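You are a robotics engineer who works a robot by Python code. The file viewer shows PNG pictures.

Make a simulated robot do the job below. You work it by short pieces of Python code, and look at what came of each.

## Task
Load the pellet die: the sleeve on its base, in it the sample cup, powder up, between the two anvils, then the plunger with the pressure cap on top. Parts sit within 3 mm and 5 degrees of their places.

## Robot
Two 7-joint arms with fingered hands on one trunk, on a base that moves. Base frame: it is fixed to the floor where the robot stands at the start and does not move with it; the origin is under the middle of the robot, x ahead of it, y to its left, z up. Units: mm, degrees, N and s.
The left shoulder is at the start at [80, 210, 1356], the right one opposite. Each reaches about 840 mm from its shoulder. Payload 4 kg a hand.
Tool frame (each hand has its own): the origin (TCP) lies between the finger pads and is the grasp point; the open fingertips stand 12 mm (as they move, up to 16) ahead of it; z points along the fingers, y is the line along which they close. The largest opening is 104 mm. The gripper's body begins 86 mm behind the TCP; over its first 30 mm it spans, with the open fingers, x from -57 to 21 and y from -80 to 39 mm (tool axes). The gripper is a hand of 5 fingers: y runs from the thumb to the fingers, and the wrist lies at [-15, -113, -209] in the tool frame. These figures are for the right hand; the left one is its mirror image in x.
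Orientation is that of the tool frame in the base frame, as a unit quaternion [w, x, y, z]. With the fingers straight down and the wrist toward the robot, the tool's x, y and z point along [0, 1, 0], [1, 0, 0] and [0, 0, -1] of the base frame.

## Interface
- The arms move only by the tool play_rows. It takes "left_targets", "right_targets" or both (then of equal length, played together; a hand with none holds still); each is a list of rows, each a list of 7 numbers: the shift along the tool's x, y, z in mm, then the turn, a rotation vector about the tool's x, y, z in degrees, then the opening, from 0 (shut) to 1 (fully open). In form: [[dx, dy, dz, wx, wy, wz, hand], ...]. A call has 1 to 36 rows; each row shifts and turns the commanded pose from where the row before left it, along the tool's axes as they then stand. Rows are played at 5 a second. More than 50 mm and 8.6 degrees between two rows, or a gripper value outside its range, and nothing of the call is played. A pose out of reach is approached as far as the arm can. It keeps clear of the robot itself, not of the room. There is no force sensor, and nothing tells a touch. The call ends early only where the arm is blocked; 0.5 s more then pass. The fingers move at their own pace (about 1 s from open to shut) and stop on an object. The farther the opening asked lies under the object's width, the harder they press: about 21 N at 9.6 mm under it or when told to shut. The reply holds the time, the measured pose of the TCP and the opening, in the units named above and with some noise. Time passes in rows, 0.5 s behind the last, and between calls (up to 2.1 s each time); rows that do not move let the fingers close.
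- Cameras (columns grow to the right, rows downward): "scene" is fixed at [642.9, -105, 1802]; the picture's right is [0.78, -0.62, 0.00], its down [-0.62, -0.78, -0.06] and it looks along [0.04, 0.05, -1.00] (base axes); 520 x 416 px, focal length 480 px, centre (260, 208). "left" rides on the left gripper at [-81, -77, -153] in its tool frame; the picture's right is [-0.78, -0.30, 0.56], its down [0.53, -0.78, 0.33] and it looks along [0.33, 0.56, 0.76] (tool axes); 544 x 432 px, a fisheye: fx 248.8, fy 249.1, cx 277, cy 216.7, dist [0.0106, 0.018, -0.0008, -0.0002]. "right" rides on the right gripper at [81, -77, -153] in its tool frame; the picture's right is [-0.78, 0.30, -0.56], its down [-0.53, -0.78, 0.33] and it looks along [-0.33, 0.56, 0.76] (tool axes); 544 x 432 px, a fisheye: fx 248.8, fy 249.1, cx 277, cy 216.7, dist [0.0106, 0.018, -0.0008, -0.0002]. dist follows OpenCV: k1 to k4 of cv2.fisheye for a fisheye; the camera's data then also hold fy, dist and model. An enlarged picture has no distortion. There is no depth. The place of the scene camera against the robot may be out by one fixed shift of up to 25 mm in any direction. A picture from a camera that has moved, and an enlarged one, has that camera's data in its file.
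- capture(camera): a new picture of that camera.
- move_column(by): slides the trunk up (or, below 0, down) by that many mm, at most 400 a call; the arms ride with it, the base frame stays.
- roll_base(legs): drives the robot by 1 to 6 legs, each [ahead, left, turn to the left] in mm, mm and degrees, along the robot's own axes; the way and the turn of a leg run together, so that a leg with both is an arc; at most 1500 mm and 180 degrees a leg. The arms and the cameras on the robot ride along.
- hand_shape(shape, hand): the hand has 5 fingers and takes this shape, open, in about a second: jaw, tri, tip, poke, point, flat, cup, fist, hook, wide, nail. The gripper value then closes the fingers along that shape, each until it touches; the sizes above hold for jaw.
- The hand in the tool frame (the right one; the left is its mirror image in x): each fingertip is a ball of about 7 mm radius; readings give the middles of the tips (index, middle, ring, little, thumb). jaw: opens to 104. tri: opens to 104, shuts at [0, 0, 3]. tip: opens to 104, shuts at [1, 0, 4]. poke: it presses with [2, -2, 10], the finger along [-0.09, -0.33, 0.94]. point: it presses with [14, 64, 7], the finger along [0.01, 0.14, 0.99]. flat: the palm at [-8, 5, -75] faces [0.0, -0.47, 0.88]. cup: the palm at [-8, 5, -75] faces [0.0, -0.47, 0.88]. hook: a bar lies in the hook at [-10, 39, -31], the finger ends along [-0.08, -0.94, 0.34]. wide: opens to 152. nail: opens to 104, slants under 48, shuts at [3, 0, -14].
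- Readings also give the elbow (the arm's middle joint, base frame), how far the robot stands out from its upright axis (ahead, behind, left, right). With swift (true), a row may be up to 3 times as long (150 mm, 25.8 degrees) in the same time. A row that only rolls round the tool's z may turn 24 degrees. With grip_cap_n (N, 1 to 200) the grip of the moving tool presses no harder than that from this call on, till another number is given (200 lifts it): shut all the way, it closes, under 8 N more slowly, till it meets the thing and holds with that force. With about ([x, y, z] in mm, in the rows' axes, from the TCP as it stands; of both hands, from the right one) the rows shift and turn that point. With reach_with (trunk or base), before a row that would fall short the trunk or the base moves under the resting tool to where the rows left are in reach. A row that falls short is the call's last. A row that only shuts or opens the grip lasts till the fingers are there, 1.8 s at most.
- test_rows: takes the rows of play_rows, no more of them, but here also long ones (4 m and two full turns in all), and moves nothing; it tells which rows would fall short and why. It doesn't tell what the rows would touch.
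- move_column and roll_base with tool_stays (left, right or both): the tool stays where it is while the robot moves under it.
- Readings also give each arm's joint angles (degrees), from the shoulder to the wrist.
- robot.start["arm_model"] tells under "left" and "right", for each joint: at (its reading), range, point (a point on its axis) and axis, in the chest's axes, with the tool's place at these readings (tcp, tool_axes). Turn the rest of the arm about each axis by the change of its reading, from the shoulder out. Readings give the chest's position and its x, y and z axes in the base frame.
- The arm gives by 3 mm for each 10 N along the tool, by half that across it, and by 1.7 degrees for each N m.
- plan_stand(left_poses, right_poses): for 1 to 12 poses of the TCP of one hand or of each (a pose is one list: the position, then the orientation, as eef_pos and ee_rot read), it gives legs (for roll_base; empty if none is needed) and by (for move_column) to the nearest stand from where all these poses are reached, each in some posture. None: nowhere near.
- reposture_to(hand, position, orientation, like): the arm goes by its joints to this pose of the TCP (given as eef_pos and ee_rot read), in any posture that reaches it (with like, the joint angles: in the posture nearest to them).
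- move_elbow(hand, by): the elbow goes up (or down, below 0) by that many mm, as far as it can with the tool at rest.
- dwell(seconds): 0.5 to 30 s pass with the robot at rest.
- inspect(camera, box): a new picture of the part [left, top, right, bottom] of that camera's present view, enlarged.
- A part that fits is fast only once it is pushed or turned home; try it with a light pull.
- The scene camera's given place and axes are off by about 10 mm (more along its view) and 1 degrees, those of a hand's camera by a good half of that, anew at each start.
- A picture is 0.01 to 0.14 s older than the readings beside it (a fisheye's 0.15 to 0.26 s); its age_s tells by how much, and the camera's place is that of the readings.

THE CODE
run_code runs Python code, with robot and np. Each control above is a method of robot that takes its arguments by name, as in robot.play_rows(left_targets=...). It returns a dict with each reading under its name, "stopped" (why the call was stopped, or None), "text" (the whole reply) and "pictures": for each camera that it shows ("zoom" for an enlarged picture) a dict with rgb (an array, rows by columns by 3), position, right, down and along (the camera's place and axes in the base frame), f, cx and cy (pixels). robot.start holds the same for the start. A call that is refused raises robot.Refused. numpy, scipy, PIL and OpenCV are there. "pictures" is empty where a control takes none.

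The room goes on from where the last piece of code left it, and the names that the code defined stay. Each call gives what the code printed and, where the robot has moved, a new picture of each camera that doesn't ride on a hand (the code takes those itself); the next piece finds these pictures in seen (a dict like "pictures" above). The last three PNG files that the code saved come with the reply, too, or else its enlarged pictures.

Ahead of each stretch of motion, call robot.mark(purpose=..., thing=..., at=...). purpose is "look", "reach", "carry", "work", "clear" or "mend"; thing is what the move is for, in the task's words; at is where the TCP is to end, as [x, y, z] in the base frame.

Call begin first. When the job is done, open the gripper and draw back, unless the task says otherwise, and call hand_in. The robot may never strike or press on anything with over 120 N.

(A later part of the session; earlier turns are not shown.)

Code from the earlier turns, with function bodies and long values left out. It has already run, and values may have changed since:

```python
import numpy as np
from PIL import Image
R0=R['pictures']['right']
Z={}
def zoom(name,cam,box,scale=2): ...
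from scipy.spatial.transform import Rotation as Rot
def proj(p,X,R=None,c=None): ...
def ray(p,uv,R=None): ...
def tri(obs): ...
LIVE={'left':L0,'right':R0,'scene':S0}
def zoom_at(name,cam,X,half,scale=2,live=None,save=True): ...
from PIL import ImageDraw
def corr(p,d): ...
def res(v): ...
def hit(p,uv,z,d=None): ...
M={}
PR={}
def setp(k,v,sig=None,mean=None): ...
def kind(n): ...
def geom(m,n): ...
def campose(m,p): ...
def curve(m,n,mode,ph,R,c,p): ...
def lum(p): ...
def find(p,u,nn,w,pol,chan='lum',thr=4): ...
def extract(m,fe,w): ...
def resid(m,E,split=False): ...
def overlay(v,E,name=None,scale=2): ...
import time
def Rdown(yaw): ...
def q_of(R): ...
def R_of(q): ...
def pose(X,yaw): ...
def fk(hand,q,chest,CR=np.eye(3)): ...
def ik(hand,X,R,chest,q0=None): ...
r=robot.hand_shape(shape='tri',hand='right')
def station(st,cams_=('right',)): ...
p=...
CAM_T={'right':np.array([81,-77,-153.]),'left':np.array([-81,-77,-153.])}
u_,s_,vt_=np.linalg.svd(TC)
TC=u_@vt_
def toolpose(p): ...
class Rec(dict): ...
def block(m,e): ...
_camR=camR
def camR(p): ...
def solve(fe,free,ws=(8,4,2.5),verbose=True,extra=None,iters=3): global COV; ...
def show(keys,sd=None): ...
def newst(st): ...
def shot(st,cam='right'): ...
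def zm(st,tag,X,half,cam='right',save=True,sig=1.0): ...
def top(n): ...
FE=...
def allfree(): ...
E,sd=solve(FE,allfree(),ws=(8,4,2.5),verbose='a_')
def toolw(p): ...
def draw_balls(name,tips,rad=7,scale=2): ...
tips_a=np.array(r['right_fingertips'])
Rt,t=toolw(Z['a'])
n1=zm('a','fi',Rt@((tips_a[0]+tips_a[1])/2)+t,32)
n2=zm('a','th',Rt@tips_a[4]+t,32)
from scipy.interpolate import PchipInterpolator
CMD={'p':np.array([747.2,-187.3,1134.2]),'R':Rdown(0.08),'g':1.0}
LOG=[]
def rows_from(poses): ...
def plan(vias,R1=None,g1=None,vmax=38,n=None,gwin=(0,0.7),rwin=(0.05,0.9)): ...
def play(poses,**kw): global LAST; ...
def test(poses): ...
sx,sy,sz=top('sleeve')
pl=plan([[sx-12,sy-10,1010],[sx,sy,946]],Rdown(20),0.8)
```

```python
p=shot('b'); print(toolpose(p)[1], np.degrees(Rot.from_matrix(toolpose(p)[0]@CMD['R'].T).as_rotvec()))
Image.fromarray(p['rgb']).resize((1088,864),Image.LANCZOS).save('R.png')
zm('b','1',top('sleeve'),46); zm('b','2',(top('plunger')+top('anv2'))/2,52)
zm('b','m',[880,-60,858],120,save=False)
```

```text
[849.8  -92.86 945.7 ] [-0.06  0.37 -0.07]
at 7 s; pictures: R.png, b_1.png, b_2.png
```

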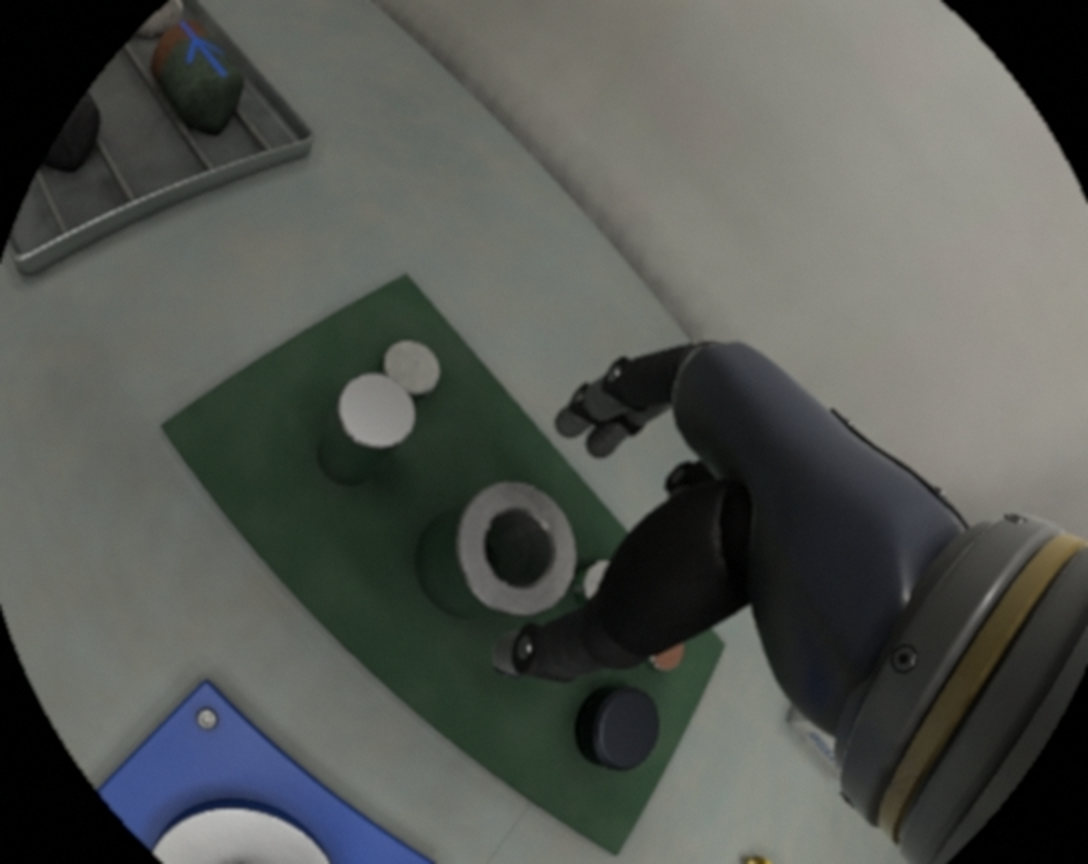

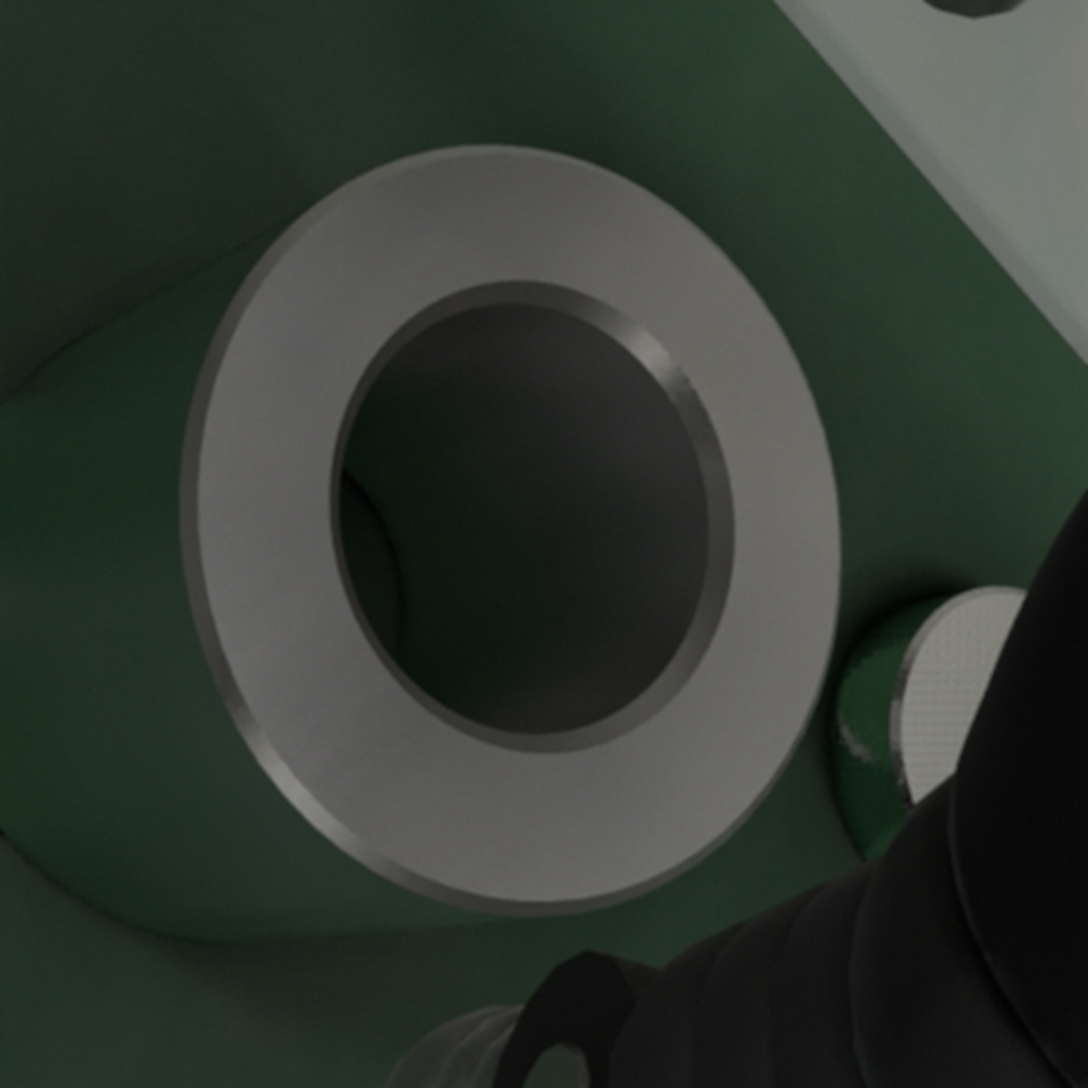

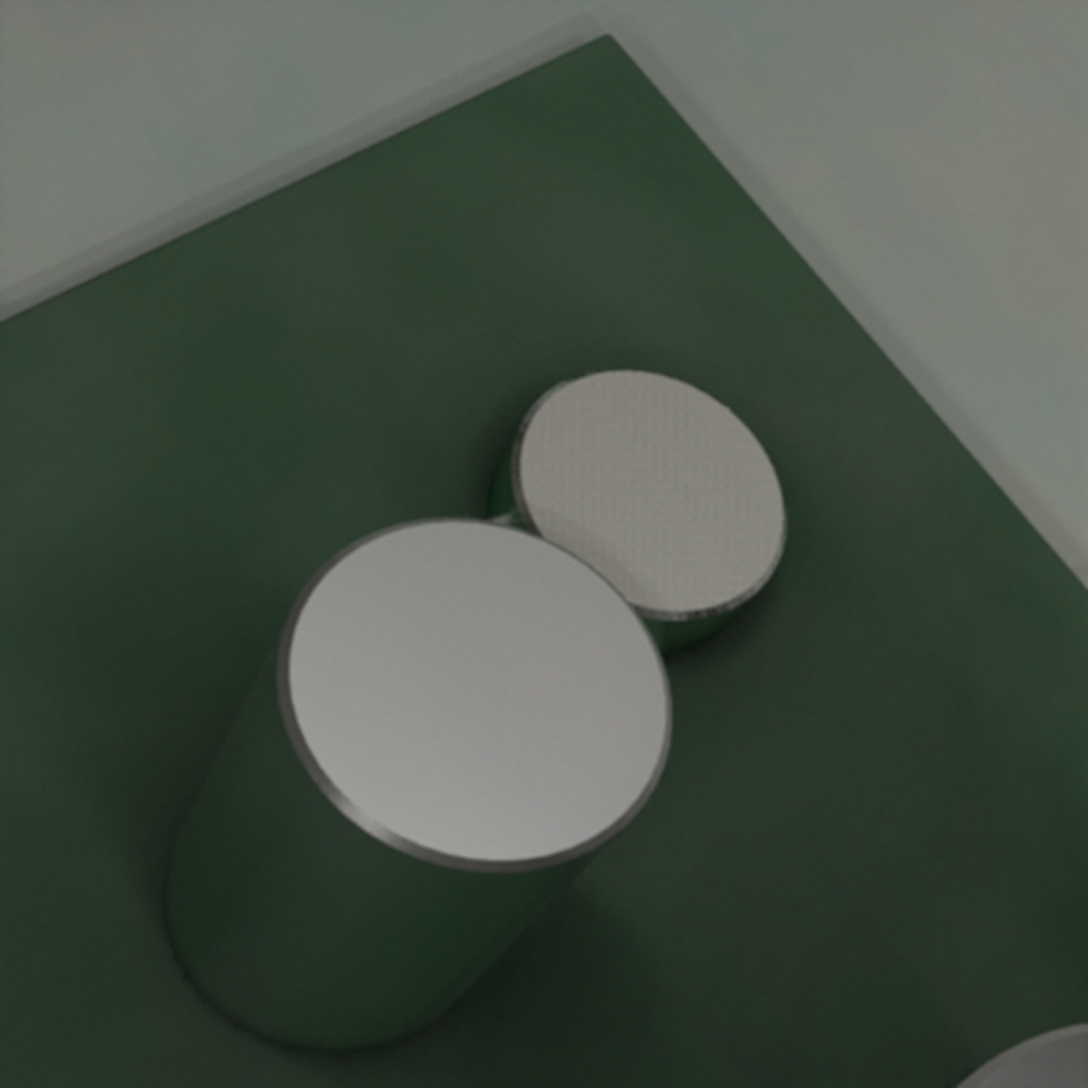

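```python
def newst(st):
    for i in range(6): setp(f'{st}.{i}',M.get(f'{st}.{i}',0),1.0 if i<3 else 0.1,0)
for s_ in 'oab': newst(s_)
for k,(r_,c_) in {'sleeve':(29.1,0.9),'plunger':(16.0,0.7),'anv':(16.0,0.7)}.items():
    M[k+'.r']=M[k+'.r']-M[k+'.c']+c_; M[k+'.c']=c_
FE2=[]
for v,n,mode,pol,o in FE:
    if mode=='H' and n in('sleeve','plunger','anv1','anv2'):
        if v[0] in 'LR':
            FE2.append((v,n,'T',-1,{'arc':[(115,245)]}))
            if n in('sleeve','plunger'): FE2.append((v,n,'C',-1,{'arc':[(-5,30)] if v[0]=='L' else [(-20,20)],'w':0.6}))
            else: FE2.append((v,n,'T',-1,{'arc':[(60,115),(245,300)]}))
        elif v.startswith('a_'): FE2.append((v,n,'T',-1,{'arc':[(70,290)] if n=='anv2' else [(45,345)]}))
        else: FE2.append((v,n,'T',-1,{}))
    else: FE2.append((v,n,mode,pol,o))
FE=FE2
Z['b_1']['sig']=1.5; Z['b_2']['sig']=1.3
FB=[('b_1','sleeve','T',-1,{'arc':[(70,360)]}),('b_1','bore','T',1,{}),('b_1','bore','C',1,{'arc':[(90,270)],'thr':1.5,'w':.7}),('b_1','sleeve','C',-1,{'arc':[(-30,70)],'thr':1.5,'w':.7}),
('b_2','plunger','T',-1,{'arc':[(40,350)]}),('b_2','plunger','C',-1,{'arc':[(-40,40)],'w':.6}),('b_2','anv2','T',-1,{'arc':[(60,300)]}),
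('b_m','mat','AD',0,{'n':40,'span':(0.55,0.97)}),('b_m','mat','DC',0,{'n':60})]
solve([f for f in FB if f[2]=='T' or f[1]=='mat'],[f'b.{i}' for i in range(6)],ws=(30,16,8),verbose=False)
FE+=FB
E,sd=solve(FE,allfree(),ws=(6,4,2.5),verbose=True)
show(allfree(),sd)
print('tool b',toolw(Z['b'])[1],'cmd',CMD['p'])
overlay('b_1',E);overlay('b_2',E)
```

```text
S_sleeve:sleeve:T n=72 -0.02/0.07 | S_sleeve:bore:T n=72 -0.11/0.11 | S_sleeve:bore:C n=20 -0.06/0.08 | S_plunger:plunger:T n=72 -0.04/0.08 | S_plunger:anv2:T n=59 0.15/0.56 | S_cup:anv1:T n=64 0.20/0.43 | S_cup:powder:T n=72 -0.32/0.32 | S_cup:cap:T n=67 0.01/0.14 | S_base:disc:T n=72 0.01/0.10 | S_base:boss:T n=72 0.02/0.27 | L1:anv1:T n=26 0.20/0.36 | L1:anv1:T n=21 0.22/0.30 | L1:powder:T n=72 0.12/0.12 | L1:cup:C n=20 -0.05/0.04 | L2:sleeve:T n=26 -0.17/0.21 | L2:sleeve:C n=7 0.03/0.05 | L2:bore:T n=28 -0.02/0.06 | L2:plunger:T n=26 0.01/0.07 | L2:plunger:C n=7 -0.27/0.30 | L2:anv2:T n=25 0.03/0.13 | L2:anv2:T n=11 0.72/0.60 | L2:anv1:T n=26 -0.08/0.19 | L2:anv1:T n=19 0.09/0.28 | L3:disc:H n=72 -0.33/0.33 | L3:boss:C n=26 -0.12/0.35 | L3:boss:T n=28 -0.01/0.14 | R1:anv1:T n=26 0.03/0.21 | R1:anv1:T n=22 0.29/0.67 | R1:powder:T n=72 0.17/0.15 | R1:cup:C n=20 0.05/0.06 | R2:sleeve:T n=7 -0.07/0.32 | R2:sleeve:C n=8 0.38/0.40 | R2:bore:T n=28 -0.24/0.14 | R2:plunger:T n=26 -0.02/0.07 | R2:plunger:C n=8 0.29/0.31 | R3:disc:H n=72 0.32/0.28 | R3:boss:C n=26 0.14/0.11 | R3:boss:T n=28 0.10/0.16 | La:mat:AD n=60 0.07/0.07 | La:mat:BA n=60 -0.06/0.06 | Ra:mat:AD n=54 -0.01/0.02 | Ra:mat:BA n=60 0.12/0.12 | Ra:mat:DC n=60 0.05/0.05 | S_cup:mat:AD n=15 -0.07/0.06 | S_cup:mat:BA n=14 -0.18/0.20 | S_plunger:mat:AD n=14 0.11/0.11 | S_plunger:mat:DC n=37 -0.05/0.04 | S_sleeve:mat:AD n=8 0.13/0.13 | a_1:anv1:T n=55 -0.24/0.44 |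 a_1:powder:T n=72 0.07/0.11 | a_1:cup:C n=20 -0.00/0.04 | a_2:sleeve:T n=60 0.24/0.26 | a_2:bore:T n=28 -0.00/0.06 | a_2:plunger:T n=59 0.21/0.25 | a_2:anv2:T n=44 0.23/0.19 | a_3:disc:T n=72 0.06/0.14 | a_3:boss:T n=67 -0.03/0.34 | a_m:mat:AD n=60 -0.03/0.04 | a_m:mat:BA n=60 0.09/0.08 | a_m:mat:DC n=60 0.03/0.04 | b_1:sleeve:T n=45 -0.05/0.48 | b_1:bore:T n=68 0.18/0.16 | b_1:bore:C n=36 0.05/0.15 | b_1:sleeve:C n=20 -0.09/0.08 | b_2:plunger:T n=61 -0.14/0.27 | b_2:plunger:C n=16 -0.01/0.09 | b_2:anv2:T n=43 -0.26/0.46 | b_m:mat:AD n=40 -0.11/0.12 | b_m:mat:DC n=57 -0.02/0.04 | 
left0=-0.69±1.79, left1=-0.36±1.72, left2=-3.69±1.96, left3=-0.15±0.11, left4=0.08±0.07, left5=0.14±0.13, right0=-0.29±1.79, right1=-1.84±1.73, right2=4.23±1.99, right3=0.23±0.12, right4=-0.05±0.10, right5=0.82±0.14, scene0=4.49±2.41, scene1=-1.36±2.26, scene2=38.19±2.57, scene3=-0.61±0.11, scene4=1.17±0.13, scene5=-0.32±0.15, boss.x=660.88±1.75, boss.y=-116.51±1.56, sleeve.x=851.31±1.88, sleeve.y=-95.01±1.65, plunger.x=841.37±1.82, plunger.y=-13.15±1.60, anv1.x=898.13±2.01, anv1.y=-163.24±1.76, anv2.x=897.26±1.91, anv2.y=2.41±1.66, cup.x=902.77±2.08, cup.y=-225.70±1.83, cap.x=839.62±2.00, cap.y=-223.43±1.77, mat.z=856.34±2.53, boss.z=883.94±2.43, disc.z=876.19±2.44, sleeve.h=57.02±0.33, sleeve.r=29.16±0.10, sleeve.c=0.97±0.04, plunger.h=61.01±0.35, plunger.r=16.16±0.07, plunger.c=0.79±0.05, anv.h=12.27±0.18, anv.r=16.36±0.50, anv.c=0.80±0.50, cup.h=10.77±0.41, cup.r=15.94±0.16, cup.c=0.94±0.37, cap.r=24.70±0.08, boss.r=14.73±0.07, boss.c=0.46±0.06, disc.r=39.90±0.12, disc.c=0.36±0.05, bore.r=16.29±0.06, bore.c=1.51±0.03, powder.r=14.58±0.05, powder.h=0.14±0.37, A.x=948.50±2.23, A.y=-283.86±1.97, B.x=782.75±5.00, B.y=-285.65±1.83, C.x=777.66±5.00, C.y=55.58±1.56, D.x=945.29±1.99, D.y=57.33±1.73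, o.0=-0.04±0.87, o.1=-0.56±0.83, o.2=0.58±0.70, o.3=0.03±0.06, o.4=0.05±0.07, o.5=-0.04±0.06, a.0=0.24±0.67, a.1=0.92±0.66, a.2=-0.40±0.62, a.3=-0.02±0.06, a.4=-0.03±0.07, a.5=0.04±0.06, b.0=0.33±0.77, b.1=-0.29±0.76, b.2=-0.48±0.72, b.3=0.04±0.07, b.4=-0.03±0.07, b.5=-0.04±0.06
tool b [850.13 -93.15 945.22] cmd [851.8  -95.54 946.  ]
at 7 s; pictures: ov_b_1.png, ov_b_2.png
```

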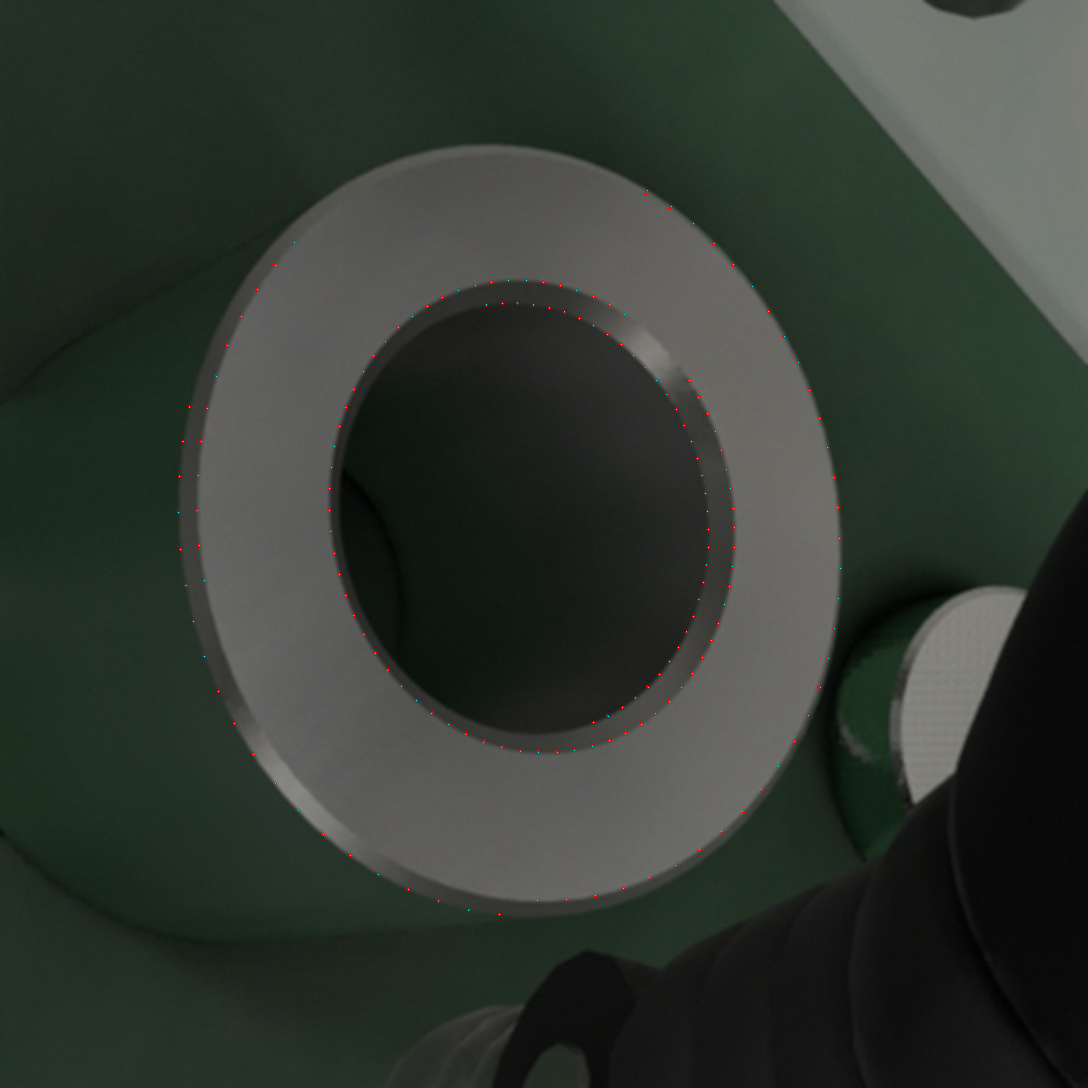

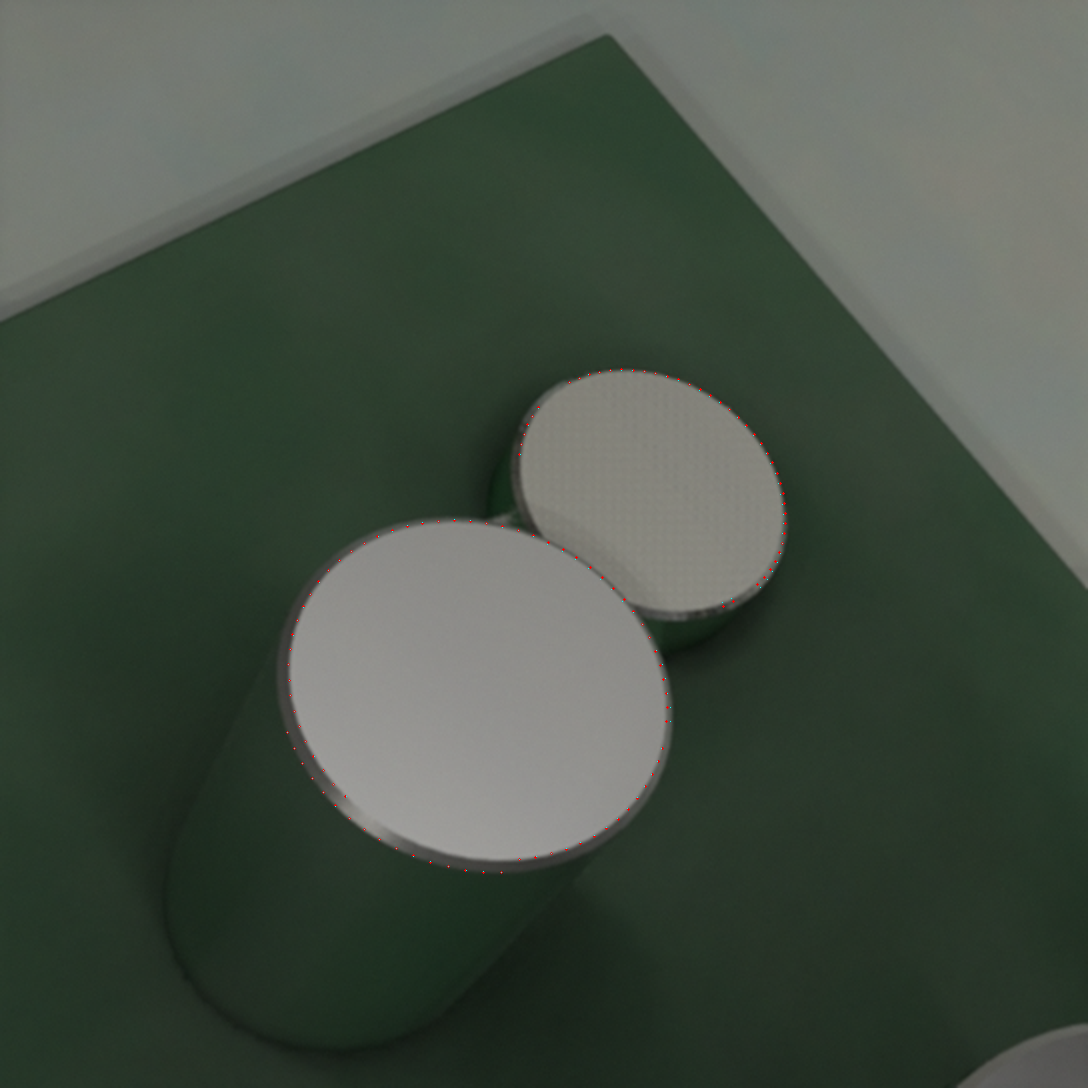

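```python
tips_b=np.array(LAST['right_fingertips']); Rt,t=toolw(Z['b'])
n1=zm('b','fi',Rt@((tips_b[0]+tips_b[1])/2)+t,28); n2=zm('b','th',Rt@tips_b[4]+t,28)
draw_balls(n1,tips_b[:2]); draw_balls(n2,tips_b[4:])
print('sleeve top in tool',Rt.T@(top('sleeve')-t))
print(Z[n1]['f'],Z[n2]['f'])
```

```text
sleeve top in tool [-2.21  0.67 31.85]
2029.4 1890.3
at 7 s; pictures: b_fi.png, b_th.png
```

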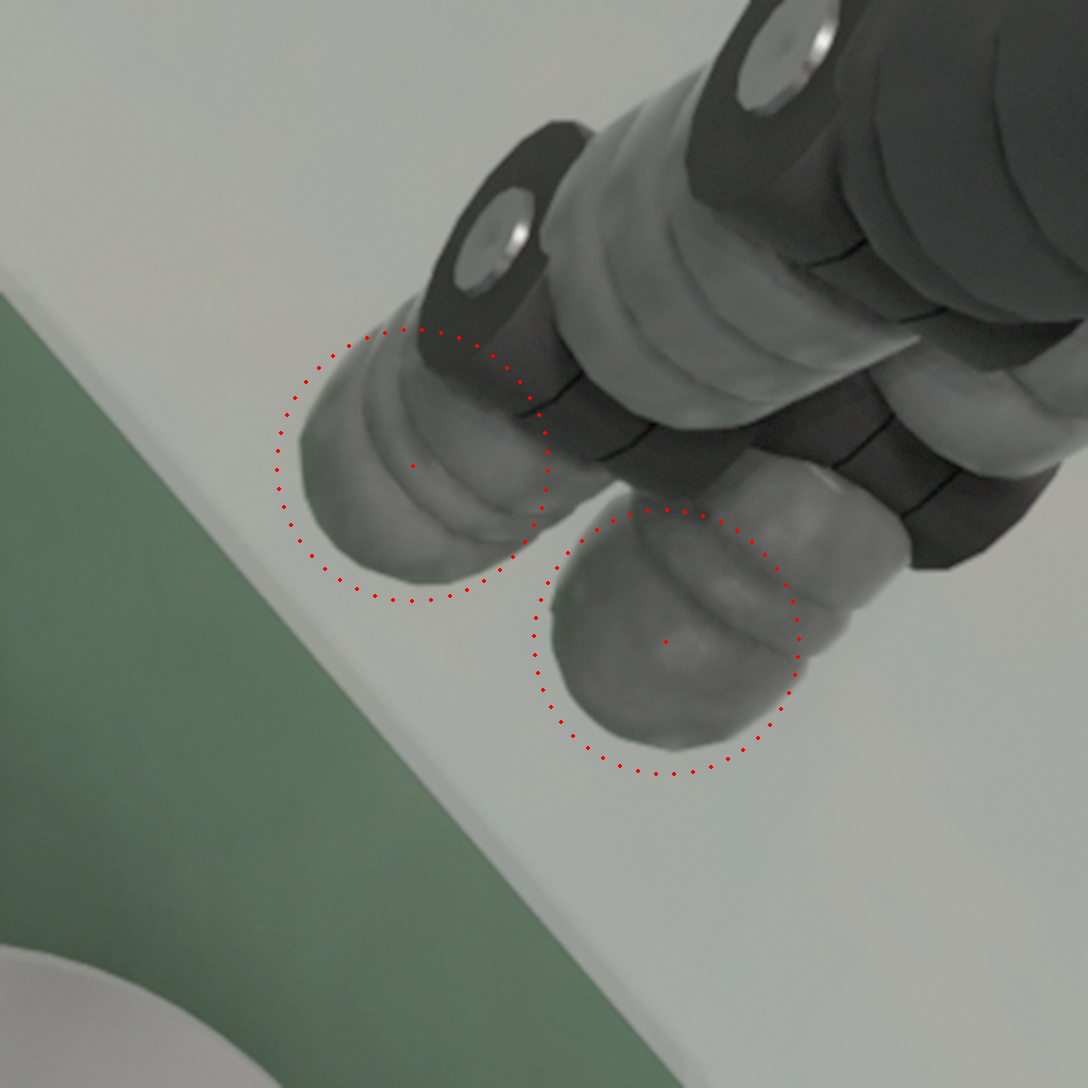

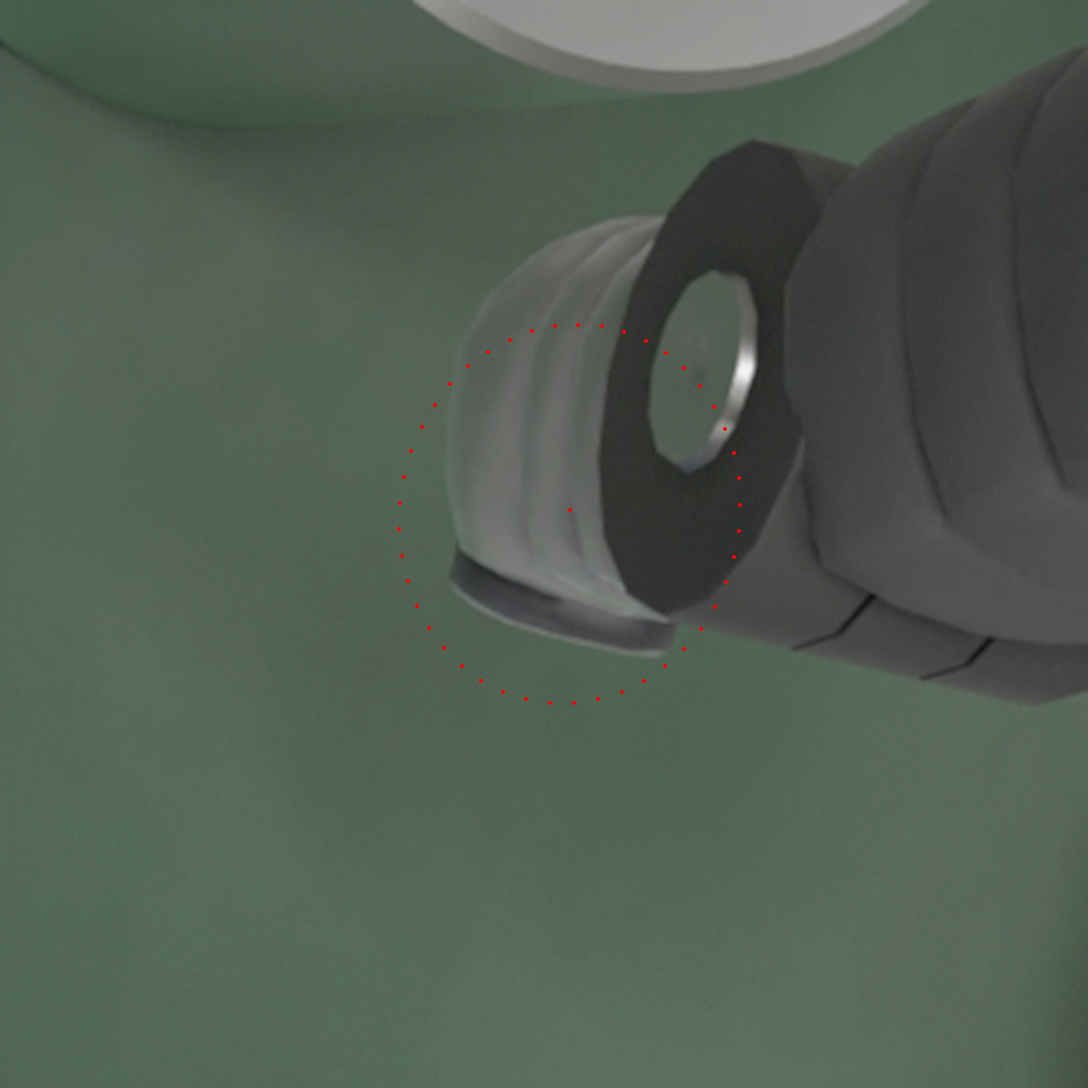

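```python
pL=shot('l',cam='left'); print(pL['position'],Z['a_left']['position'])
zm('l','1',(top('sleeve')+top('anv2'))/2,52,cam='left')
zm('l','m',[865,-60,858],90,cam='left',save=False)
FL=[('l_1','sleeve','T',-1,{'arc':[(45,345)]}),('l_1','bore','T',1,{}),('l_1','plunger','T',-1,{'arc':[(45,345)]}),('l_1','anv2','T',-1,{}),('l_m','mat','AD',0,{'n':40,'span':(0.5,0.97)}),('l_m','mat','DC',0,{'n':60})]
solve(FL,[f'l.{i}' for i in range(6)],ws=(20,10,5),verbose=False)
FE+=FL
E,sd=solve(FE,allfree(),ws=(4,2.5),verbose='l_')
show([k for k in allfree() if k.startswith(('left','right','mat','l.','b.'))],sd)
Rt,t=toolw(Z['b']); TW=tips_b@Rt.T+t
def draw_w(name,Xs,rad=7,scale=2):
    p=Z[name]; R,c=campose(M,p); im=Image.fromarray(p['rgb']); im=im.resize((im.width*scale,im.height*scale),Image.LANCZOS)
    im=im.point(lambda v:int(255*(v/255)**0.6)); d=ImageDraw.Draw(im)
    for X in Xs:
        v=X-c; v/=np.linalg.norm(v); a=np.cross(v,[0,0,1]); a/=np.linalg.norm(a); b=np.cross(v,a); ph=np.radians(np.arange(0,360,10))
        for u in proj(p,np.vstack([X,X+rad*(np.outer(np.cos(ph),a)+np.outer(np.sin(ph),b))]),R,c)*scale: d.ellipse([u[0]-1.5,u[1]-1.5,u[0]+1.5,u[1]+1.5],fill=(255,0,0))
    im.save(name+'.png')
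overlay('l_1',E)
n1=zm('l','fi',(TW[0]+TW[1])/2,18,cam='left'); draw_w(n1,TW[:2])
try:
    n2=zm('l','th',TW[4],18,cam='left'); draw_w(n2,TW[4:])
except Exception as e: print(e)
```

```text
[ 724.5  122.9 1341. ] [ 724.2  122.6 1341.2]
l_1:sleeve:T n=41 0.29/0.14 | l_1:bore:T n=67 -0.04/0.13 | l_1:plunger:T n=60 0.09/0.12 | l_1:anv2:T n=72 -0.09/0.16 | l_m:mat:AD n=39 0.04/0.06 | l_m:mat:DC n=60 -0.21/0.23 | 
left0=-0.50±1.77, left1=-0.34±1.70, left2=-3.79±1.95, left3=-0.15±0.09, left4=0.04±0.06, left5=0.14±0.11, right0=-0.09±1.77, right1=-1.81±1.71, right2=4.31±1.97, right3=0.25±0.11, right4=-0.07±0.09, right5=0.83±0.12, mat.z=856.00±2.43, b.0=0.40±0.74, b.1=-0.18±0.73, b.2=-0.52±0.69, b.3=0.04±0.07, b.4=-0.03±0.07, b.5=-0.04±0.06, l.0=-0.23±0.74, l.1=-0.16±0.73, l.2=-0.78±0.60, l.3=-0.05±0.07, l.4=-0.00±0.07, l.5=-0.04±0.05
at 7 s; pictures: ov_l_1.png, l_fi.png, l_th.png
```

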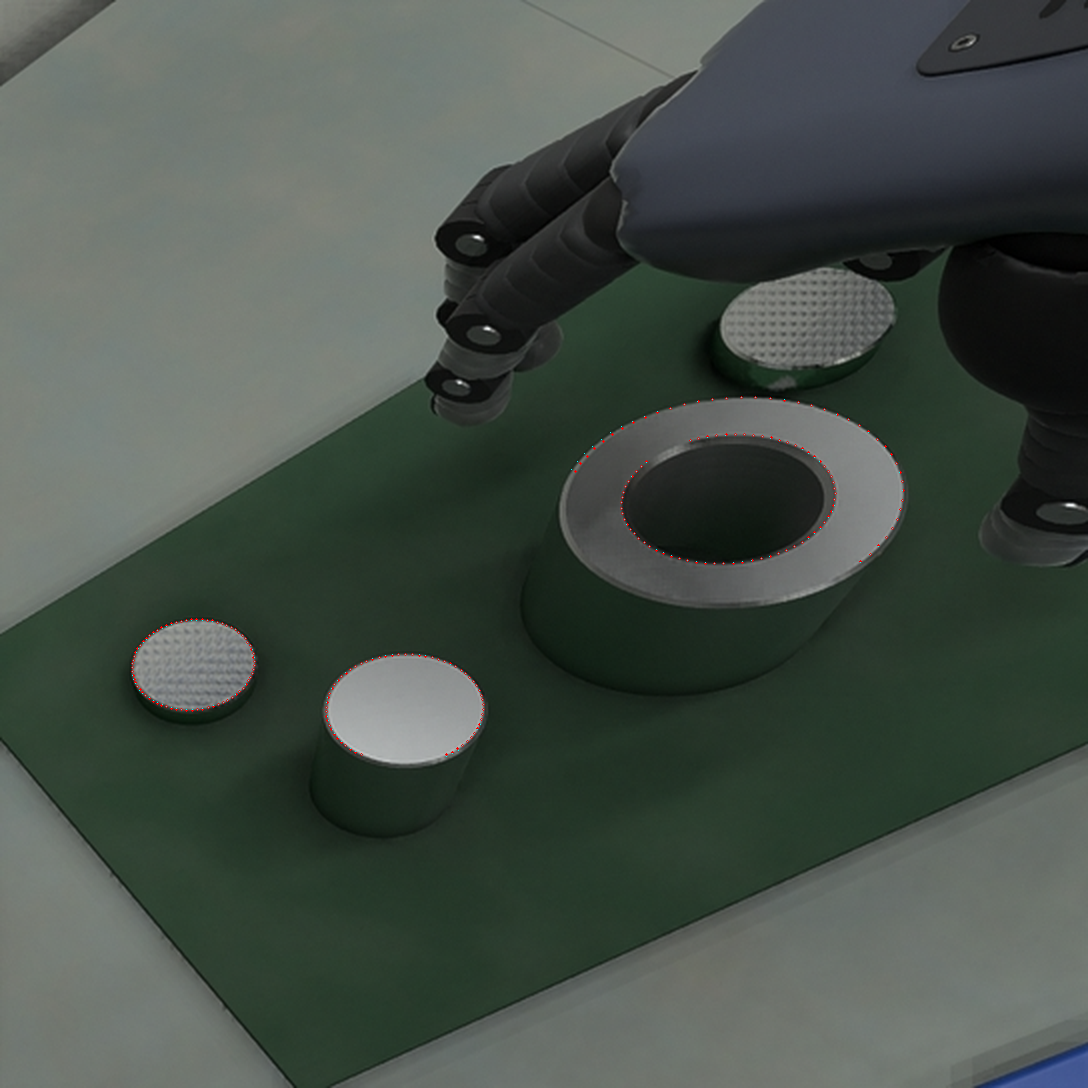

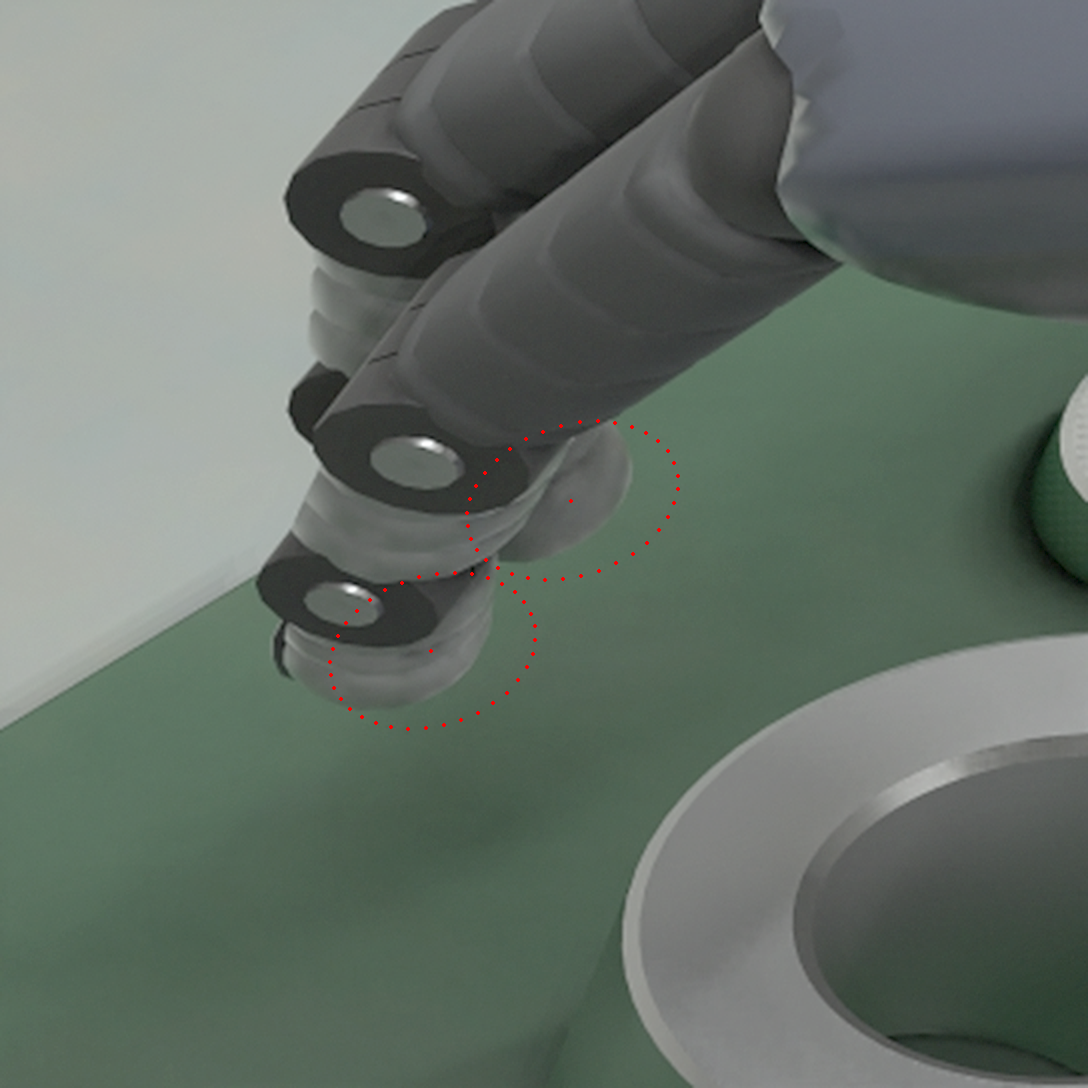

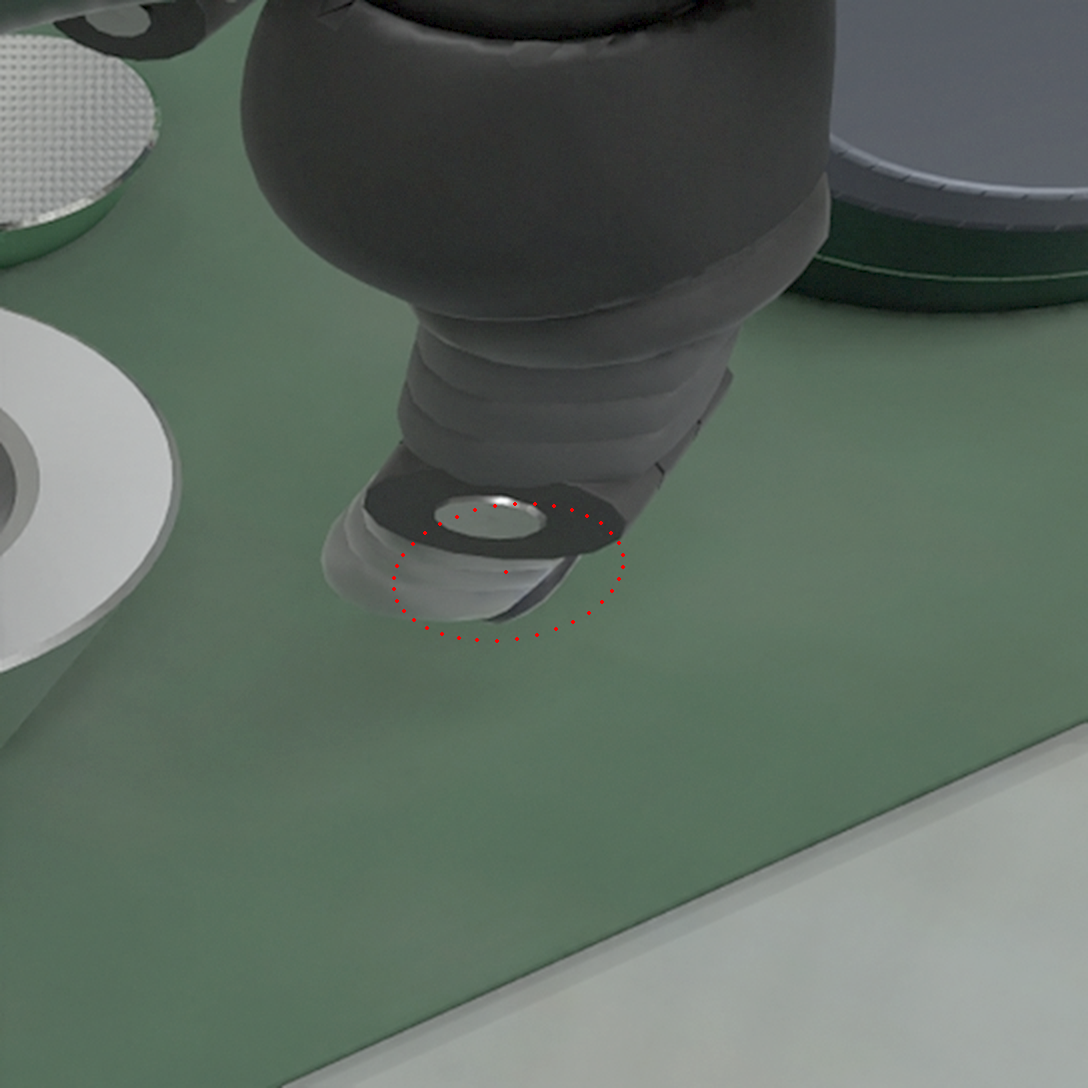

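```python
def toolw(p,m=None):
    m=M if m is None else m
    Rt,t=toolpose(p); st=p.get('st')
    if st and f'{st}.0' in m:
        e=np.array([m[f'{st}.{i}'] for i in range(6)]); Rt=Rot.from_rotvec(np.radians(e[3:])).as_matrix()@Rt; t=t+e[:3]
    return Rt,t
# (view, station of the right hand, tip in tool frame, pixel in the 2x picture, sigma px 2x)
TIPOBS=[('a_fi','a',tips_a[0],(441,469),12),('a_fi','a',tips_a[1],(670,634),12),('b_fi','b',tips_b[0],(425,460),10),('b_fi','b',tips_b[1],(677,625),10),
('l_fi','b',tips_b[0],(385,637),7),('l_fi','b',tips_b[1],(534,490),8),('l_th','b',tips_b[4],(452,557),14)]
XTRA=[]
def extra(m):
    r=[]
    for v,st,tp,uv,s in TIPOBS:
        Rt,t=toolw(Z[st],m); r+=list((proj(Z[v],Rt@tp+t,*campose(m,Z[v]))[0]*2-uv)/s)
    for f in XTRA: r+=list(f(m))
    return r
for c_ in('left','right'):
    for i in range(3): PR[f'{c_}{i}']=(0,[4,4,6][i])
E,sd=solve(FE,allfree(),ws=(3,2.5),verbose=False,extra=extra)
print(np.array(extra(M)))
show(allfree(),sd)
Rt,t=toolw(Z['b']); print('tool',t,'cmd',CMD['p'],'sleeve top in tool',Rt.T@(top('sleeve')-t), np.degrees(Rot.from_matrix(Rt@CMD['R'].T).as_rotvec()))
```

```text
[-0.59 -1.15  0.27 -0.37  0.05 -0.21 -0.48  0.5   1.32  0.12 -0.29 -0.02  0.1  -0.11]
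left0=-2.65±1.21, left1=2.20±0.98, left2=-7.81±1.19, left3=-0.12±0.09, left4=0.07±0.06, left5=0.15±0.10, right0=-1.16±0.43, right1=-1.38±0.50, right2=-1.44±0.99, right3=0.21±0.10, right4=-0.04±0.09, right5=0.83±0.11, scene0=0.26±1.81, scene1=-0.13±1.48, scene2=34.84±1.69, scene3=-0.59±0.10, scene4=1.18±0.12, scene5=-0.30±0.12, boss.x=656.98±0.79, boss.y=-114.84±0.74, sleeve.x=847.28±0.87, sleeve.y=-93.45±0.74, plunger.x=837.37±0.88, plunger.y=-11.66±0.77, anv1.x=894.05±0.95, anv1.y=-161.67±0.79, anv2.x=893.24±0.98, anv2.y=3.87±0.83, cup.x=898.66±0.98, cup.y=-224.07±0.83, cap.x=835.56±0.90, cap.y=-221.77±0.79, mat.z=860.23±1.21, boss.z=887.92±1.12, disc.z=880.19±1.13, sleeve.h=57.07±0.30, sleeve.r=29.14±0.08, sleeve.c=0.97±0.04, plunger.h=61.08±0.31, plunger.r=16.15±0.06, plunger.c=0.79±0.05, anv.h=12.37±0.17, anv.r=16.32±0.50, anv.c=0.80±0.50, cup.h=10.85±0.40, cup.r=15.94±0.16, cup.c=0.94±0.37, cap.r=24.68±0.07, boss.r=14.72±0.06, boss.c=0.46±0.06, disc.r=39.87±0.10, disc.c=0.36±0.05, bore.r=16.28±0.05, bore.c=1.51±0.03, powder.r=14.57±0.04, powder.h=0.14±0.37, A.x=944.38±1.10, A.y=-282.23±0.94, B.x=782.73±5.00, B.y=-283.90±0.86, C.x=777.65±5.00, C.y=57.15±0.84, D.x=941.32±1.10, D.y=58.78±0.93, o.0=0.05±0.78, o.1=-1.06±0.76, o.2=0.63±0.68, o.3=0.02±0.06, o.4=0.05±0.07, o.5=-0.05±0.06, a.0=0.12±0.61, a.1=0.27±0.60, a.2=-0.40±0.61, a.3=-0.02±0.06, a.4=-0.03±0.07, a.5=0.04±0.06, b.0=0.71±0.71, b.1=0.37±0.68, b.2=-0.38±0.68, b.3=0.04±0.07, b.4=-0.03±0.07, b.5=-0.04±0.06, l.0=-0.53±0.73, l.1=-0.38±0.71, l.2=-0.88±0.60, l.3=-0.05±0.07, l.4=0.01±0.07, l.5=-0.05±0.05
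tool [850.51 -92.49 945.32] cmd [851.8  -95.54 946.  ] sleeve top in tool [ 0.14 -3.21 28.03] [-0.02  0.35 -0.11]
at 7 s; pictures: none, as the robot has not moved
```

```python
OFF={'p':np.zeros(3),'R':np.eye(3)}
def anchor(st):
    Rt,t=toolw(Z[st]); OFF['p']=t-CMD['p']; OFF['R']=Rt@CMD['R'].T
    print('tool',t,'offset',OFF['p'],'rot',np.degrees(Rot.from_matrix(OFF['R']).as_rotvec()))
def cp(X): return np.array(X,float)-OFF['p']
def cR(R): return OFF['R'].T@R
anchor('b')
Rg=Rdown(20); tgt=top('sleeve')-Rg@np.array([0.3,-0.65,-13.3])
robot.mark(purpose='reach',thing='sleeve',at=[float(a) for a in tgt])
pl=plan([cp(tgt+[0,0,22]),cp(tgt)],cR(Rg),0.72,n=5,rwin=(0,0.6))
pl+=[(pl[-1][0],pl[-1][1],0.40)]
play(pl)
```

```text
tool [850.51 -92.49 945.32] offset [-1.29  3.05 -0.68] rot [-0.02  0.35 -0.11]
t=9.5 rows=6 stopped=None pos=[848.8, -96.5, 905.3] err=[-0.48  0.06  0.61] roterr=[ 0.01  0.19 -0.16] open=47.5
  tips [8.1, 31.1, 3.8] [-9.6, 29.5, 3.8] [-1.7, -35.6, 2.2] q [9.3, 17.4, -16.6, 79.4, 13.9, -59.8, -15.0] chest [303.5, 40.5, 1354.9]
at 9 s; pictures: scene
```

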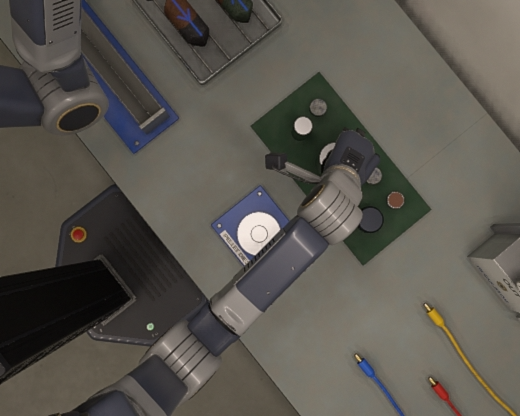

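```python
p=shot('c'); print(toolpose(p)[1], np.degrees(Rot.from_matrix(toolpose(p)[0]@Rg.T).as_rotvec()))
Image.fromarray(p['rgb']).resize((1088,864),Image.LANCZOS).save('R.png')
zm('c','1',top('sleeve'),58,sig=1.5); zm('c','2',(top('plunger')+top('anv2'))/2,56,sig=1.3)
zm('c','m',[880,-20,860],130,save=False)
```

```text
[849.5  -94.57 905.62] [-0.02 -0.34 -0.08]
at 9 s; pictures: R.png, c_1.png, c_2.png
```

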